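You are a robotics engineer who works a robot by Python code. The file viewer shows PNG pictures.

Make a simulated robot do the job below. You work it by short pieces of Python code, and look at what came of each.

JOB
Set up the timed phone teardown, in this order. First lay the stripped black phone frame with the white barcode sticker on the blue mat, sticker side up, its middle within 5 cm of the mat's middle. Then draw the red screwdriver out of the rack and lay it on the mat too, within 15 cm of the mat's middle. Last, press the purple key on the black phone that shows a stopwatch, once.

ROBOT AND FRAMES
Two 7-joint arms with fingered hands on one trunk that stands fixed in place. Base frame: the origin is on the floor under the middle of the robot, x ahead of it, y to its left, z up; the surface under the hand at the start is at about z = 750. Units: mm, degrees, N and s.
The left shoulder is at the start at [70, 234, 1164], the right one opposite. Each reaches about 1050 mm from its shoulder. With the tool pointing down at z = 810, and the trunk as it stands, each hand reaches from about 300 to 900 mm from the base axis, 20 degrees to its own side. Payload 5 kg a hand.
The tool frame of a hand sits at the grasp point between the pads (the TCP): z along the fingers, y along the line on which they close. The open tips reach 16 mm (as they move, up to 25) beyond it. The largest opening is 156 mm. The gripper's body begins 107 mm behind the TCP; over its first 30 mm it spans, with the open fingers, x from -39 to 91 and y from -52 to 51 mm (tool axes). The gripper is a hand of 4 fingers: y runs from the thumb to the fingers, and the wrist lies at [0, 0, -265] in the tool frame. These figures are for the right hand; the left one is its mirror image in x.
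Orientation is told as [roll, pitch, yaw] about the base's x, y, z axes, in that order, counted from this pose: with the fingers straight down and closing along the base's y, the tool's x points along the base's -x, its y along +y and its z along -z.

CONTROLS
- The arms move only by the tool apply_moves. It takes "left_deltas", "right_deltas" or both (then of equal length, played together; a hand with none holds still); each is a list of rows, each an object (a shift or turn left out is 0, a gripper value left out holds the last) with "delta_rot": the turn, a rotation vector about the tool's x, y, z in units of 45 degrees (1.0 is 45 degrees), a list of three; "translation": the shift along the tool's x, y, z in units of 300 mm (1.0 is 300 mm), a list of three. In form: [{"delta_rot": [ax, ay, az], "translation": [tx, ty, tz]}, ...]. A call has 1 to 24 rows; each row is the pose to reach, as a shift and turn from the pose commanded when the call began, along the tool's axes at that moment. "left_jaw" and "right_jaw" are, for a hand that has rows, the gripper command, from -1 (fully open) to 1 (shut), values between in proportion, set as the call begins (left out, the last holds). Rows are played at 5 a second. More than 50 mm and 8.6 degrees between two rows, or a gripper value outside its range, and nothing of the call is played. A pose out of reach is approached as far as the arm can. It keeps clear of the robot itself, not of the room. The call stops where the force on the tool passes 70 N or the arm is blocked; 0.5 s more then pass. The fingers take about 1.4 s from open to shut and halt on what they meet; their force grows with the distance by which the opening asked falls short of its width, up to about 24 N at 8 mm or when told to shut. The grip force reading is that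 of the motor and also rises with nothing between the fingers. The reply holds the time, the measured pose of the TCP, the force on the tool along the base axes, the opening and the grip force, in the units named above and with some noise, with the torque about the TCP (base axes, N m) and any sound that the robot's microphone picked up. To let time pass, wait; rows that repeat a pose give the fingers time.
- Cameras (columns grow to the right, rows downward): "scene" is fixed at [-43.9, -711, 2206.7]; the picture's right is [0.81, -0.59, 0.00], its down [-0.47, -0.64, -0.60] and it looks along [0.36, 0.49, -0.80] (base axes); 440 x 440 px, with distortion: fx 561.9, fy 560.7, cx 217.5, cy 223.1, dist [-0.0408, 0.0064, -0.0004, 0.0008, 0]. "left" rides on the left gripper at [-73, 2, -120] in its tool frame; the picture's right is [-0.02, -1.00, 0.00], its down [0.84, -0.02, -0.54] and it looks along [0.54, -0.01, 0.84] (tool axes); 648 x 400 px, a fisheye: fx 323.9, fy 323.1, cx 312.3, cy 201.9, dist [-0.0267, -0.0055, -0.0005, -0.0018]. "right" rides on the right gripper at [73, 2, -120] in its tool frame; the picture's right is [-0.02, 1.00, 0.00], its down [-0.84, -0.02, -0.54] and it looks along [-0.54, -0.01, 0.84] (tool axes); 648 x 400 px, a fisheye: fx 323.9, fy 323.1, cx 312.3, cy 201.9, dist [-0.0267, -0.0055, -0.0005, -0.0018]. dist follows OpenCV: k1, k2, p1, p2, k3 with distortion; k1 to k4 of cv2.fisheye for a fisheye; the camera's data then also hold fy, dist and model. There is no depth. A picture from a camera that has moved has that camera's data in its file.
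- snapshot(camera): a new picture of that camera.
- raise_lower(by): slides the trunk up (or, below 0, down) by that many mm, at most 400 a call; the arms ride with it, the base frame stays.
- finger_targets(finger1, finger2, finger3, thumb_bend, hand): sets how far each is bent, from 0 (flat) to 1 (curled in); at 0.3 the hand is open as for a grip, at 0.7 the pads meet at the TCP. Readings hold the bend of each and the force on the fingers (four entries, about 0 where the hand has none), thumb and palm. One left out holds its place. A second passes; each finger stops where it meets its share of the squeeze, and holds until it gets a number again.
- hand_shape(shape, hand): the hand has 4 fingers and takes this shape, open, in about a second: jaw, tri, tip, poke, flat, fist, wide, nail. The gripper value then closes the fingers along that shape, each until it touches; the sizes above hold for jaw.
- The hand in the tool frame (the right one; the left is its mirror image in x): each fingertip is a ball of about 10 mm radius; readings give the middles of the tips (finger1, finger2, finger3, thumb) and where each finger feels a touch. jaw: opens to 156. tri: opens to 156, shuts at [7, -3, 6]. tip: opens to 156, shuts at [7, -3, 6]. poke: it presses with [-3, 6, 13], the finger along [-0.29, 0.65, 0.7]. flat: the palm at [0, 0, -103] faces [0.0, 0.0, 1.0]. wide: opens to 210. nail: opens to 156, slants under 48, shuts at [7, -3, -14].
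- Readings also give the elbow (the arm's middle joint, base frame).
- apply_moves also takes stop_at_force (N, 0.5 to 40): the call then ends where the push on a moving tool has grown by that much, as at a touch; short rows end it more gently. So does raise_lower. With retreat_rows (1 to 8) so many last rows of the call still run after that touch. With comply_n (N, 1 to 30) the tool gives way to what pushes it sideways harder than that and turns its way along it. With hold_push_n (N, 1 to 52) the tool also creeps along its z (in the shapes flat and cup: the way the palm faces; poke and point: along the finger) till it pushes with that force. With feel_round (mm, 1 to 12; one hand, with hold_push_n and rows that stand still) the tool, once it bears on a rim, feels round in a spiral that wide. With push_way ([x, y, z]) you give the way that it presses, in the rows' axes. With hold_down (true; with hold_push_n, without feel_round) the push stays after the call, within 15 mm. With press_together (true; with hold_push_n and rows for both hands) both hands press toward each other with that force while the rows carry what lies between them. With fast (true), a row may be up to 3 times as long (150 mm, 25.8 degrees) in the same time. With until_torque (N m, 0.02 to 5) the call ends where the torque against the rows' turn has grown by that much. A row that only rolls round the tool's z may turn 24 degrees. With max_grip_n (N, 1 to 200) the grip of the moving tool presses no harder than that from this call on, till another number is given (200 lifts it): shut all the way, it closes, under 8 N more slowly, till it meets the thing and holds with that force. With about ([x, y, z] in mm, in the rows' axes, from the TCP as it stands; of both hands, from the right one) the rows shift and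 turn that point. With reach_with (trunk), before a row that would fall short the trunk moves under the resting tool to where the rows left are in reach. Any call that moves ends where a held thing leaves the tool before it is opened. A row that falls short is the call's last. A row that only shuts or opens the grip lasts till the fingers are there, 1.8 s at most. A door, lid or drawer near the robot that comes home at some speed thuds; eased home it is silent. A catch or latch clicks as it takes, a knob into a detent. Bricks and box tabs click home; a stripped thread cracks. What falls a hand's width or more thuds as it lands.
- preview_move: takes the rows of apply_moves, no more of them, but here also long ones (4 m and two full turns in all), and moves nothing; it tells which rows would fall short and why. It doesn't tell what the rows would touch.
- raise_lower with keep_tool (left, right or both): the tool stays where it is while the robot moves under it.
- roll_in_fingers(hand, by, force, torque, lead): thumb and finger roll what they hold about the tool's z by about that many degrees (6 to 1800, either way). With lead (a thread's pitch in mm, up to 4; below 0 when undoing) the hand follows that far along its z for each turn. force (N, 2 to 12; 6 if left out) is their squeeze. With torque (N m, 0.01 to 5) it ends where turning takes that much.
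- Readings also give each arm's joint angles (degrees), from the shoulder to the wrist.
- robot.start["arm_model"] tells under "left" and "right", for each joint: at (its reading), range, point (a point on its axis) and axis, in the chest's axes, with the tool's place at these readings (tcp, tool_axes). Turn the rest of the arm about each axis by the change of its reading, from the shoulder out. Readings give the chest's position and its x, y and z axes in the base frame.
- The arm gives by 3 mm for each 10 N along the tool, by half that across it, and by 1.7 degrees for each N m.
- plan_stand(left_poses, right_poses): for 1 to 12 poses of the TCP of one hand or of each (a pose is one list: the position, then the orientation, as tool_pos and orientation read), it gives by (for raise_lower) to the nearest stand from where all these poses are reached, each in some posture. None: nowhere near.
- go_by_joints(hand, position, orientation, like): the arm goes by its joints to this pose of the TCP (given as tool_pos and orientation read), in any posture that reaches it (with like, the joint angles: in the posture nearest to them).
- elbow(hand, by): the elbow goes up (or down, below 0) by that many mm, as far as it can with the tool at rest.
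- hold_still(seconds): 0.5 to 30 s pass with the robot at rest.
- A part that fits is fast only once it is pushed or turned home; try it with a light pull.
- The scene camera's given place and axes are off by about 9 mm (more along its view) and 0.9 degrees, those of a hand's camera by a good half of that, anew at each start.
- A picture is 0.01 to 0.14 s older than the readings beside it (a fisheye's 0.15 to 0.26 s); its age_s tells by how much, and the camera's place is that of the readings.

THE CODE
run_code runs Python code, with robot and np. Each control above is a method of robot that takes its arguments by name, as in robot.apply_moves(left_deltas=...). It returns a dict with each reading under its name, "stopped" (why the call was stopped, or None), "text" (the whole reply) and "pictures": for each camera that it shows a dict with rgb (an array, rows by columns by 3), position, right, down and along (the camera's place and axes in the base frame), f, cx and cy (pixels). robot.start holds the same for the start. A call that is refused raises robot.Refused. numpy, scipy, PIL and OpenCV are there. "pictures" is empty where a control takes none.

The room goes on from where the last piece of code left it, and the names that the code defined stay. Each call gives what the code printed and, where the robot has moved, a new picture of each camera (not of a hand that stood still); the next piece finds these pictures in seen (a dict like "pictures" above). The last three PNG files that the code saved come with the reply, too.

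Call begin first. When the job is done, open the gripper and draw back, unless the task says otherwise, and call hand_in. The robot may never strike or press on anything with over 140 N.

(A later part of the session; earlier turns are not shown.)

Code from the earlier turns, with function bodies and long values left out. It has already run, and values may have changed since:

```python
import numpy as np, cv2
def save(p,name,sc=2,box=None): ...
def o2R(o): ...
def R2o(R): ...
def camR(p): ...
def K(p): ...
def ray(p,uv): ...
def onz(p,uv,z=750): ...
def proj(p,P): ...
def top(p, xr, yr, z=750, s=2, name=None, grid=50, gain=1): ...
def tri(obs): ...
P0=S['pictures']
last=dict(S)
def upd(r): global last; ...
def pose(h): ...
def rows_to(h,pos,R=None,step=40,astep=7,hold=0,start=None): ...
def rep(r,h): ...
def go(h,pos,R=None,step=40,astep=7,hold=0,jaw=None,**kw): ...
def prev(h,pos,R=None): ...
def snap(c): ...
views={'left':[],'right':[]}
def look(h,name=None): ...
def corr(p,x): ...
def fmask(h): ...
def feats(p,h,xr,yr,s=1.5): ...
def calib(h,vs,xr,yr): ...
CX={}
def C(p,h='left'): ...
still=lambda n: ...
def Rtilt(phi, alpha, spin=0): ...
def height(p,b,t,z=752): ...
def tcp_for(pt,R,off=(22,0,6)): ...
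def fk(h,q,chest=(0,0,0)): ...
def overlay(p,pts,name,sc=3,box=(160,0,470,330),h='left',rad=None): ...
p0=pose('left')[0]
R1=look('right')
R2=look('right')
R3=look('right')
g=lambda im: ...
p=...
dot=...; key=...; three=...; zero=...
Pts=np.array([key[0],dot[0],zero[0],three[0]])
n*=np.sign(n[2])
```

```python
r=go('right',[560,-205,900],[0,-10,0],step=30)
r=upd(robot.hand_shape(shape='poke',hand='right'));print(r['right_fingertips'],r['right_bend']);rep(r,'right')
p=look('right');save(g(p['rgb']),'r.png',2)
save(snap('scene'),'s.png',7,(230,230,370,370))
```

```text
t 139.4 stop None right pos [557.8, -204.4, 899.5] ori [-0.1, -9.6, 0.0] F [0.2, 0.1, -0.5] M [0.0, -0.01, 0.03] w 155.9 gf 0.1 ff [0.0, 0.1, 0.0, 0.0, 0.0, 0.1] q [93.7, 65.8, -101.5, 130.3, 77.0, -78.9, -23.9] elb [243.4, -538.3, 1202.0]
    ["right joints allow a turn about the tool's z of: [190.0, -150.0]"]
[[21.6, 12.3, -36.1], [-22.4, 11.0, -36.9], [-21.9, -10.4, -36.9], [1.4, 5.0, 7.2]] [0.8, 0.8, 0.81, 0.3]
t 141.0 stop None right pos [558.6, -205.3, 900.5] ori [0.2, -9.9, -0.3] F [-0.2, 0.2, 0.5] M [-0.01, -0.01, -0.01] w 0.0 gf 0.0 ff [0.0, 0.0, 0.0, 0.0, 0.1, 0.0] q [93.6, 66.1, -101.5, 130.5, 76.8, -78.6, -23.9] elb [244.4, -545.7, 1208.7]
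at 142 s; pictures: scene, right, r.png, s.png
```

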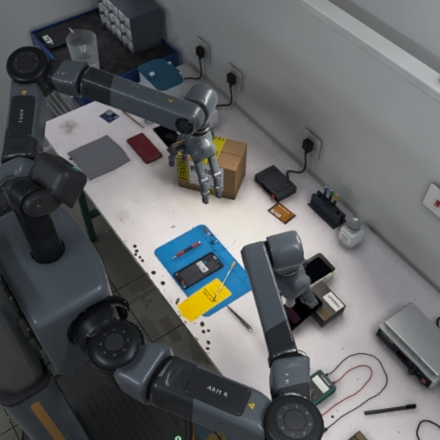

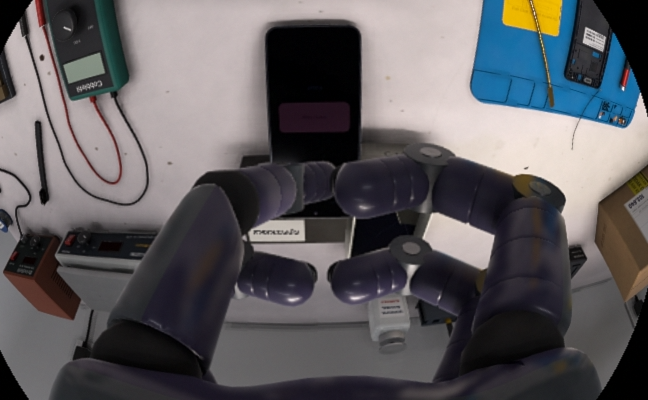

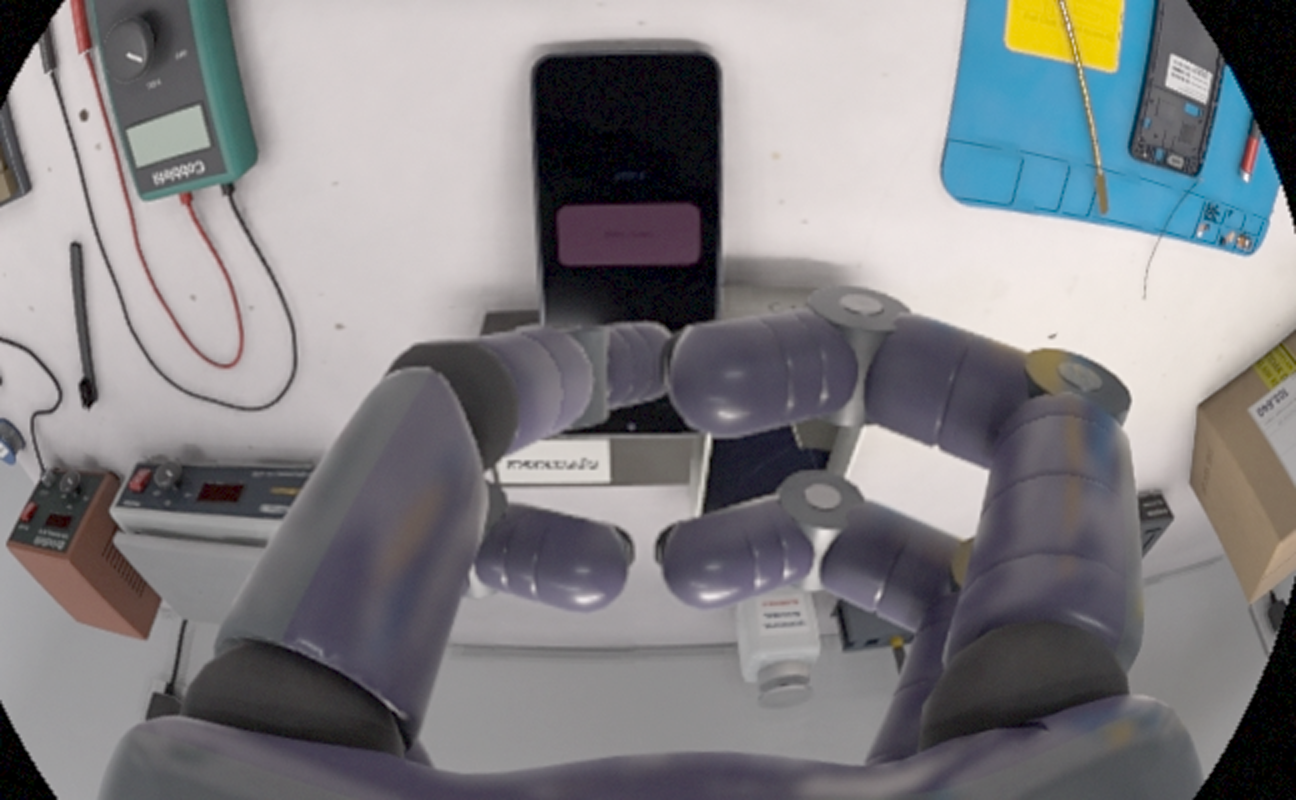

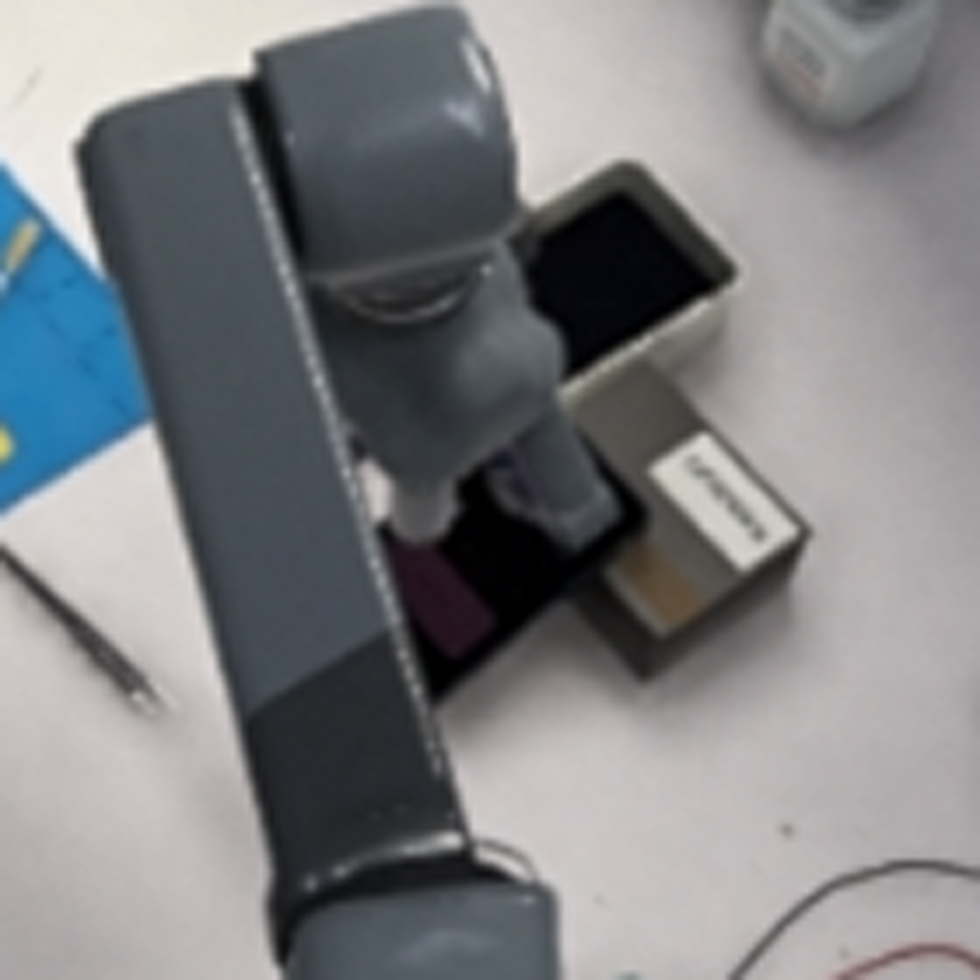

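```python
Rk=o2R([0,-14,0]);KEY=np.array([584.,-205,783]);dpress=Rk[:,2]
tipoff=np.array([-1,5.5,16.5])
tk=KEY-Rk@tipoff
r=go('right',tk-25*dpress,Rk,step=10,hold=2,stop_at_force=3)
R4=look('right')
q=dict(R4);q['rgb']=g(R4['rgb']);overlay(q,[KEY],'r.png',h='right',box=(170,0,480,330))
print(pose('right')[0]+pose('right')[1]@tipoff,KEY-25*dpress)
```

```text
t 145.6 stop None right pos [571.7, -210.7, 822.2] ori [-0.6, -14.1, 0.4] F [0.2, -0.4, 0.3] M [-0.02, 0.01, 0.01] w 0.0 gf 0.1 ff [0.0, 0.0, 0.1, 0.0, 0.1, 0.0] q [87.3, 65.1, -107.5, 128.2, 62.9, -70.1, -21.1] elb [247.2, -541.7, 1179.8]
    ["right joints allow a turn about the tool's z of: [190.0, -150.0]"]
[ 576.56601977 -205.23828627  806.28574461] [ 577.95195261 -205.          807.25739316]
at 146 s; pictures: scene, right, r.png
```

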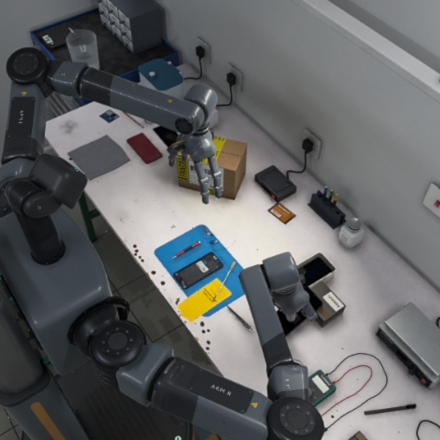

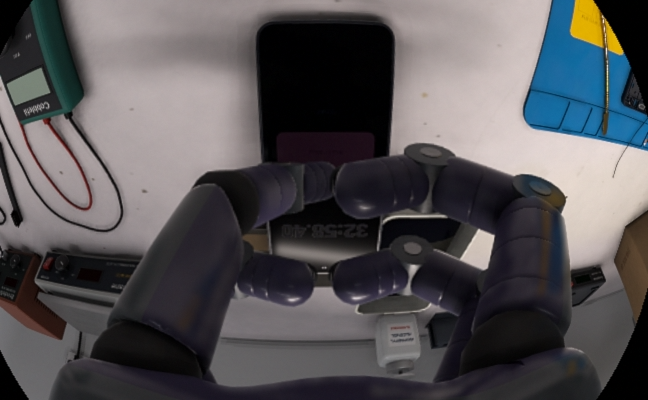

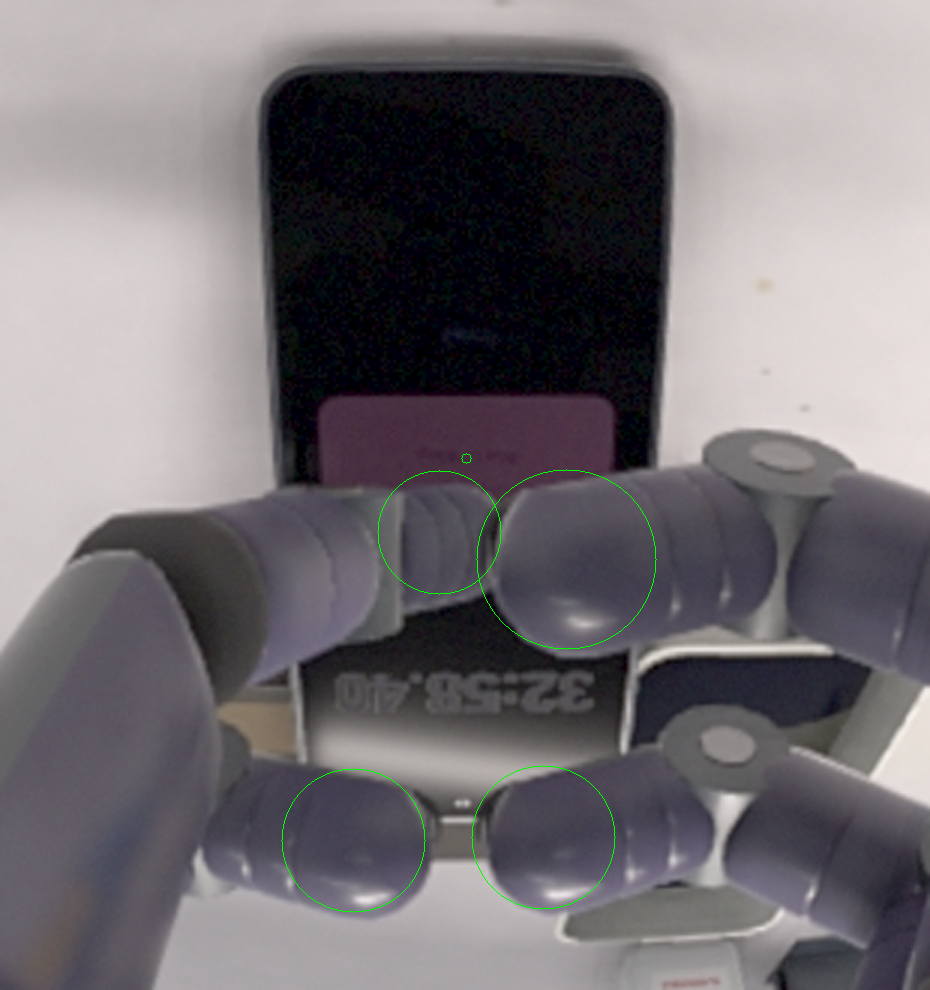

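```python
r=go('right',tk-12*dpress,Rk,step=3,hold=2,stop_at_force=3)
print(pose('right')[0]+pose('right')[1]@tipoff)
if not r['stopped']:
    rows=[{'translation':[0,0,1.1*(i+1)/300]} for i in range(20)]+[{'translation':[0,0,-d/300]} for d in (5,15,25)]
    r=upd(robot.apply_moves(right_deltas=rows,stop_at_force=3.5,retreat_rows=3));print(r['text'])
R5=look('right');save(g(R5['rgb']),'r.png',2)
```

```text
t 147.8 stop None right pos [577.1, -210.2, 809.4] ori [0.3, -13.8, 0.2] F [-0.1, 0.1, -0.1] M [0.02, 0.02, 0.01] w 0.0 gf 0.0 ff [0.0, 0.0, 0.1, 0.0, 0.1, 0.0] q [87.1, 64.3, -108.9, 126.4, 62.4, -67.8, -21.3] elb [250.7, -537.8, 1179.8]
    ["right joints allow a turn about the tool's z of: [200.0, -150.0]"]
[ 581.9804834  -204.59661179  793.64300402]
time: 151.6
left_tool_pos: [539.6, 219.6, 1011.8]
left_orientation: [0.0, -5.0, -180.0]
left_contact_force: [-0.1, 0.0, 0.9]
left_moment: [0.0, 0.05, -0.03]
left_grip_width: 155.5
left_gripper_force: 0.1
left_shape: jaw
left_bend: [0.3, 0.3, 0.3, 0.3]
left_finger forces: [0.1, 0.0, 0.0, 0.0, 0.0, 0.1]
left_fingertips: [[-21.8, 88.4, 5.2], [21.5, 87.3, 6.0], [22.3, -87.6, 5.6], [-22.1, -87.7, 6.2]]
left_joint angles: [130.0, 56.9, -121.9, 120.1, 113.6, -85.3, -34.5]
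left_elbow: [247.2, 516.7, 1326.9]
right_tool_pos: [568.1, -209.8, 846.5]
right_orientation: [0.3, -13.9, 0.2]
right_contact_force: [-0.4, 0.9, -0.5]
right_moment: [0.0, 0.04, -0.01]
right_grip_width: 0.0
right_gripper_force: 0.1
right_shape: poke
right_bend: [0.81, 0.81, 0.81, 0.31]
right_finger forces: [0.0, 0.1, 0.1, 0.1, 0.0, 0.1]
right_fingertips: [[21.8, 13.3, -39.7], [-21.9, 13.3, -40.5], [-22.0, -12.8, -40.2], [0.8, -0.2, 6.2]]
right_joint angles: [88.9, 66.6, -105.9, 130.0, 65.5, -71.5, -21.8]
right_elbow: [238.4, -541.5, 1187.4]
right joints allow a turn about the tool's z of: [190.0, -150.0]
a touch in row 12; it went on from row 21
trunk travel left (down, up): [-586.0, 354.0]
chest position: [-0.7, -0.3, 1199.9]
chest axes: [[1.0, 0.0, 0.0001], [0.0, 1.0, 0.0], [-0.0001, 0.0, 1.0]]
heard: click
at 152 s; pictures: scene, right, r.png
```

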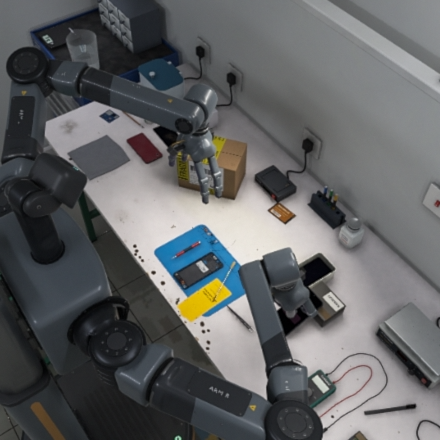

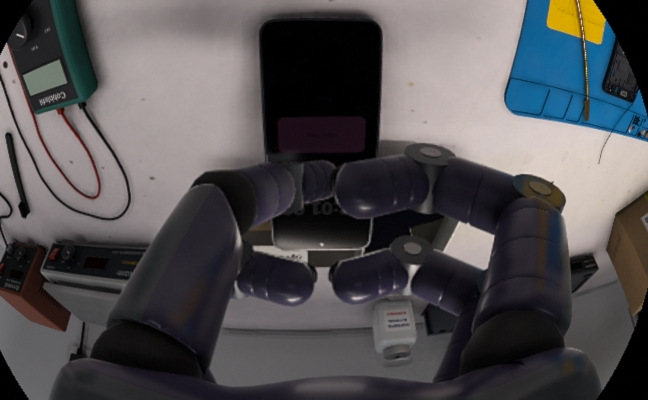

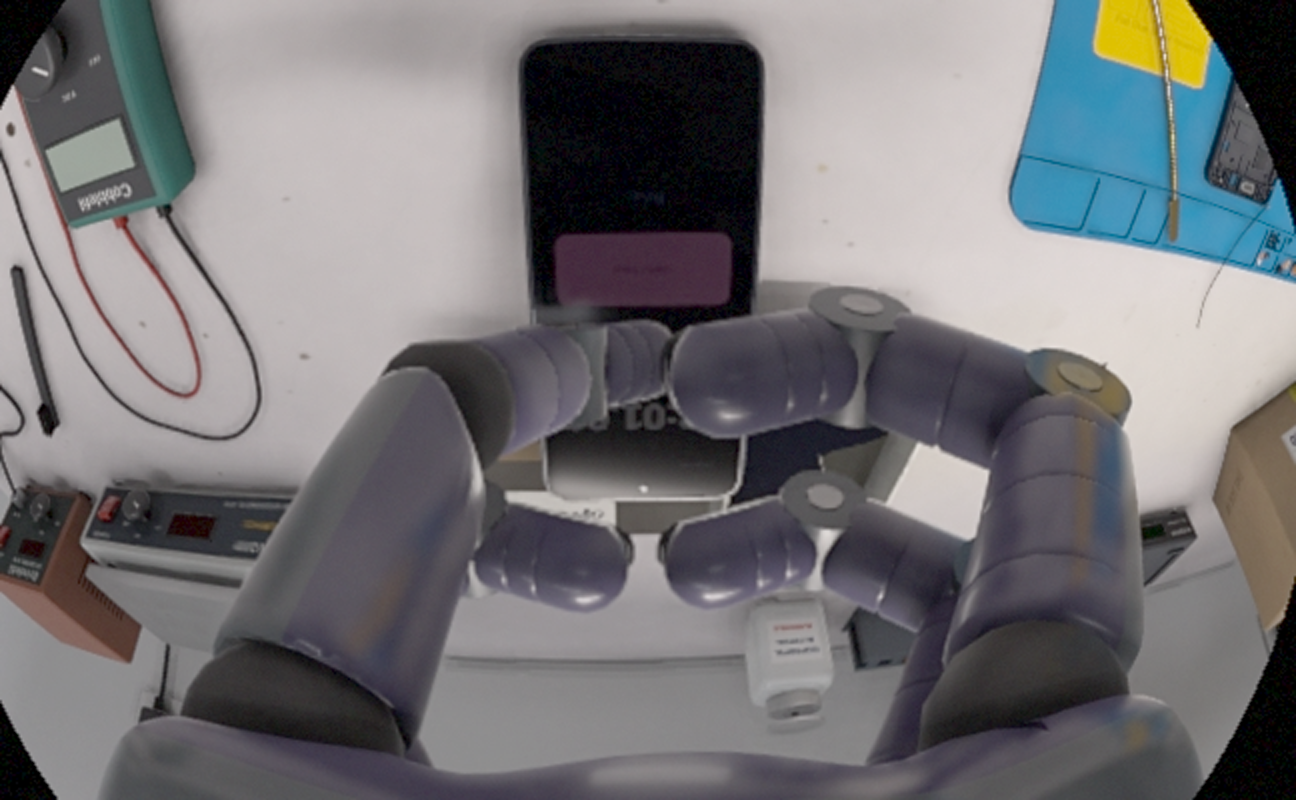

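```python
r=go('right',[560,-215,910],[0,10,0],step=25)
r=upd(robot.hand_shape(shape='jaw',hand='right'))
Q1=look('right');t1=last['time'];upd(robot.hold_still(seconds=2));Q2=look('right');print(t1,last['time'])
crop=lambda p:g(p['rgb'])[60:280,260:400][::-1,::-1]
save(np.hstack([crop(R1),crop(Q1),crop(Q2)]),'k.png',3)
r=go('right',[560,-330,1020],[0,0,0],step=30)
r=go('left',[600,170,1030],Rtilt(0,-10),step=30)
pl=look('left','l.png')
sc=snap('scene');save(np.hstack([P0['scene']['rgb'],sc['rgb']]),'s.png',2)
```

```text
t 153.4 stop None right pos [559.7, -214.9, 911.3] ori [0.2, 10.2, -0.3] F [-0.1, -0.2, -0.4] M [-0.04, 0.0, 0.0] w 0.0 gf 0.1 ff [0.0, 0.0, 0.0, 0.0, 0.0, 0.0] q [96.7, 56.6, -99.3, 113.0, 100.5, -90.7, -34.0] elb [286.1, -508.2, 1216.0]
    ["right joints allow a turn about the tool's z of: [200.0, -130.0]"]
154.9 157.5
t 159.1 stop None right pos [561.5, -330.4, 1020.4] ori [0.2, -0.1, -0.1] F [-0.6, 0.0, 0.0] M [0.0, 0.0, -0.03] w 154.9 gf 0.0 ff [0.0, 0.1, 0.0, 0.1, 0.0, 0.1] q [103.4, 74.0, -92.6, 119.5, 98.2, -96.9, -44.1] elb [192.9, -561.5, 1231.2]
    ["right joints allow a turn about the tool's z of: [210.0, -120.0]"]
t 160.3 stop None left pos [600.1, 172.5, 1030.9] ori [-0.2, -10.0, -179.9] F [-0.5, -0.2, -0.6] M [-0.04, -0.01, -0.02] w 155.5 gf 0.0 ff [0.0, 0.1, 0.0, 0.2, 0.0, 0.0] q [123.5, 41.4, -117.0, 101.5, 121.4, -88.5, -38.0] elb [311.8, 443.4, 1344.9]
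    ["left joints allow a turn about the tool's z of: [140.0, -220.0]"]
at 161 s; pictures: scene, right, left, k.png, l.png, s.png
```

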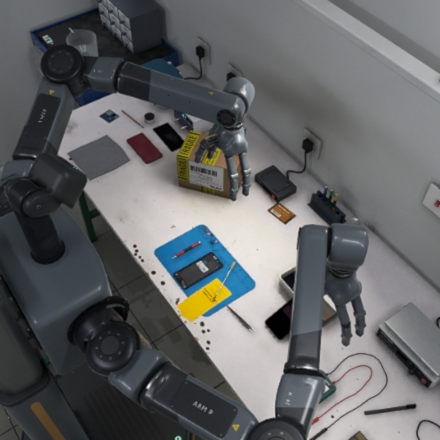

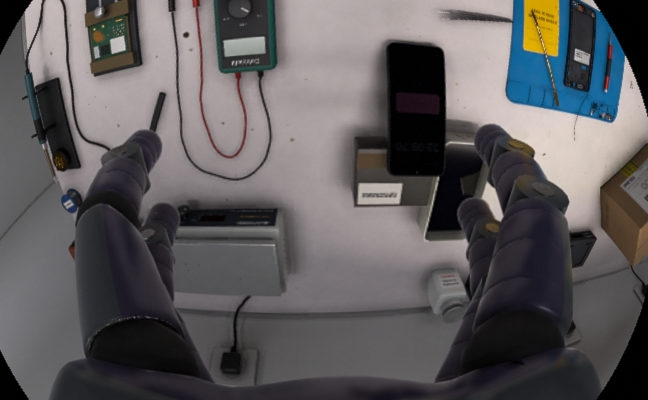

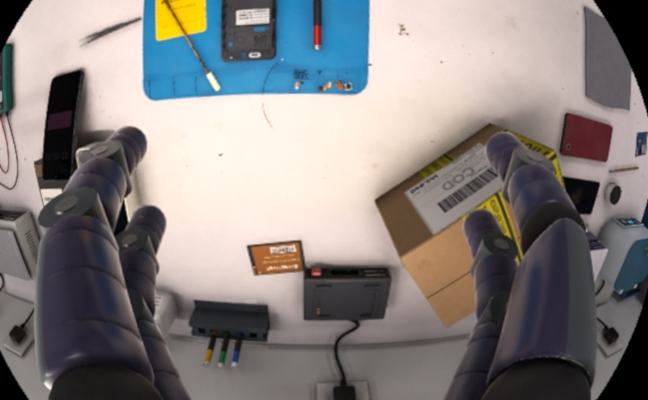

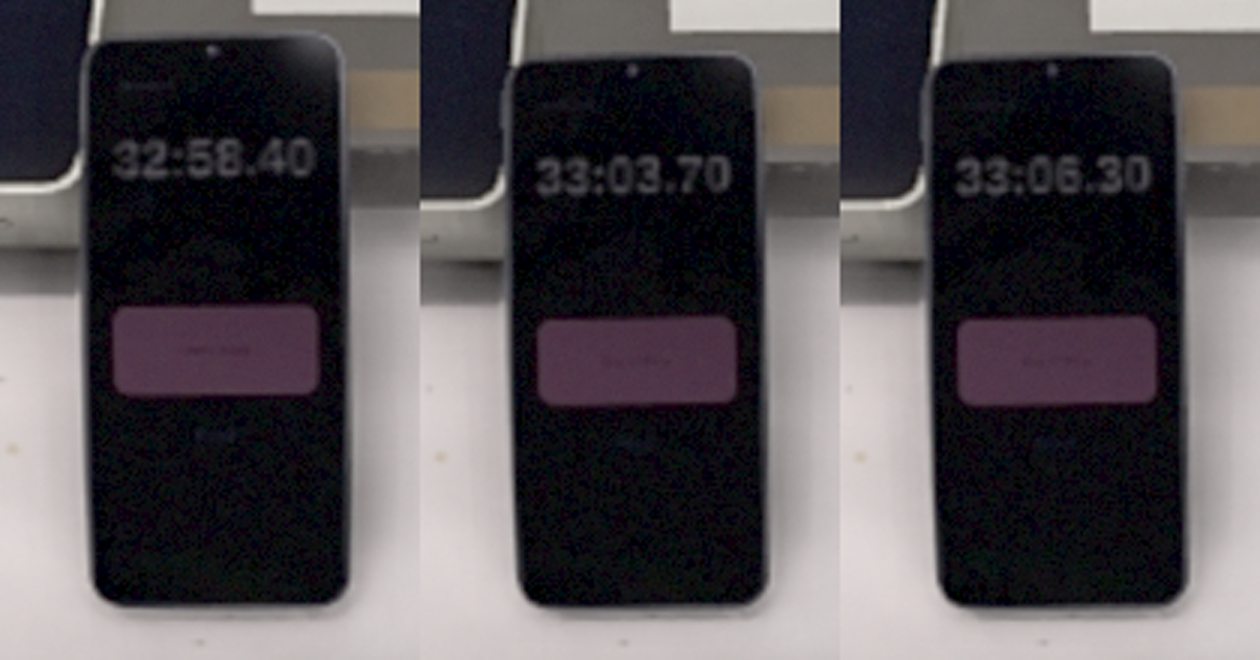

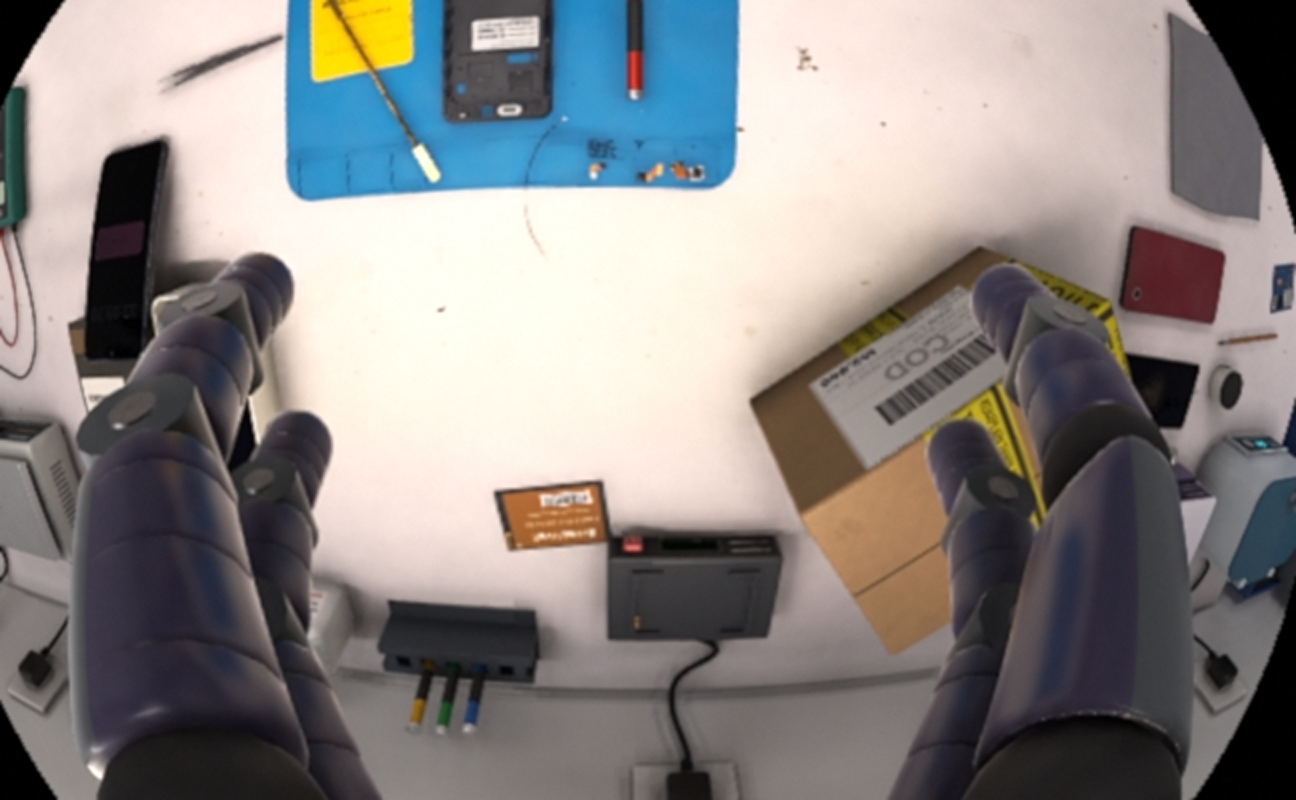

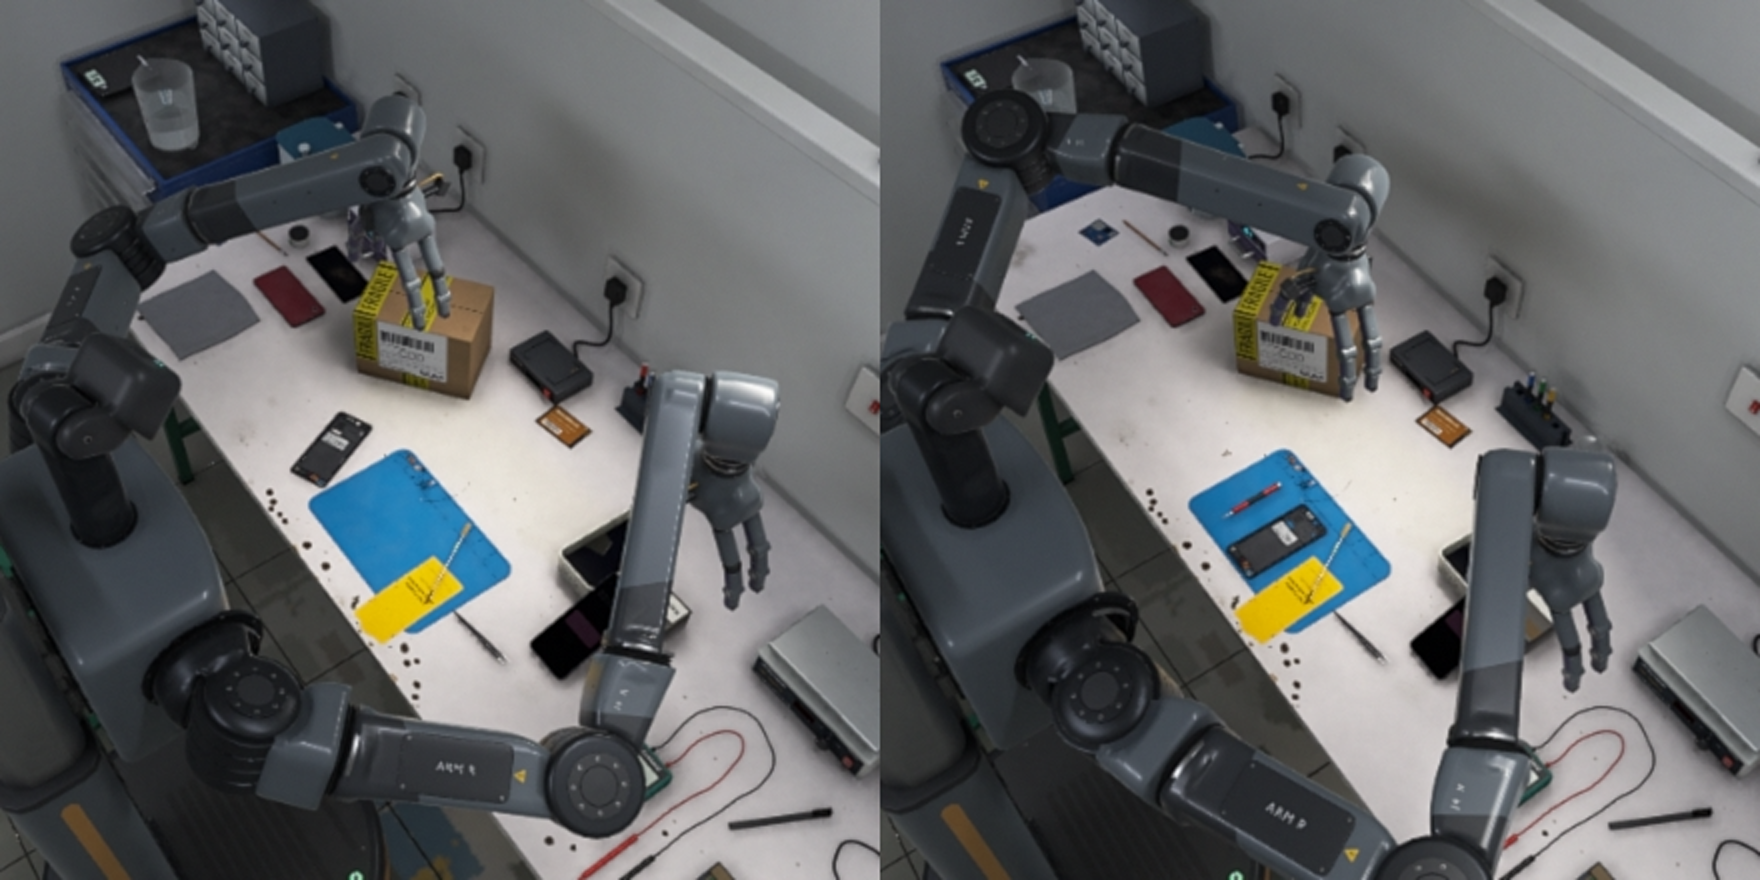

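Request:
hand_in()

```text
Handed in.
```

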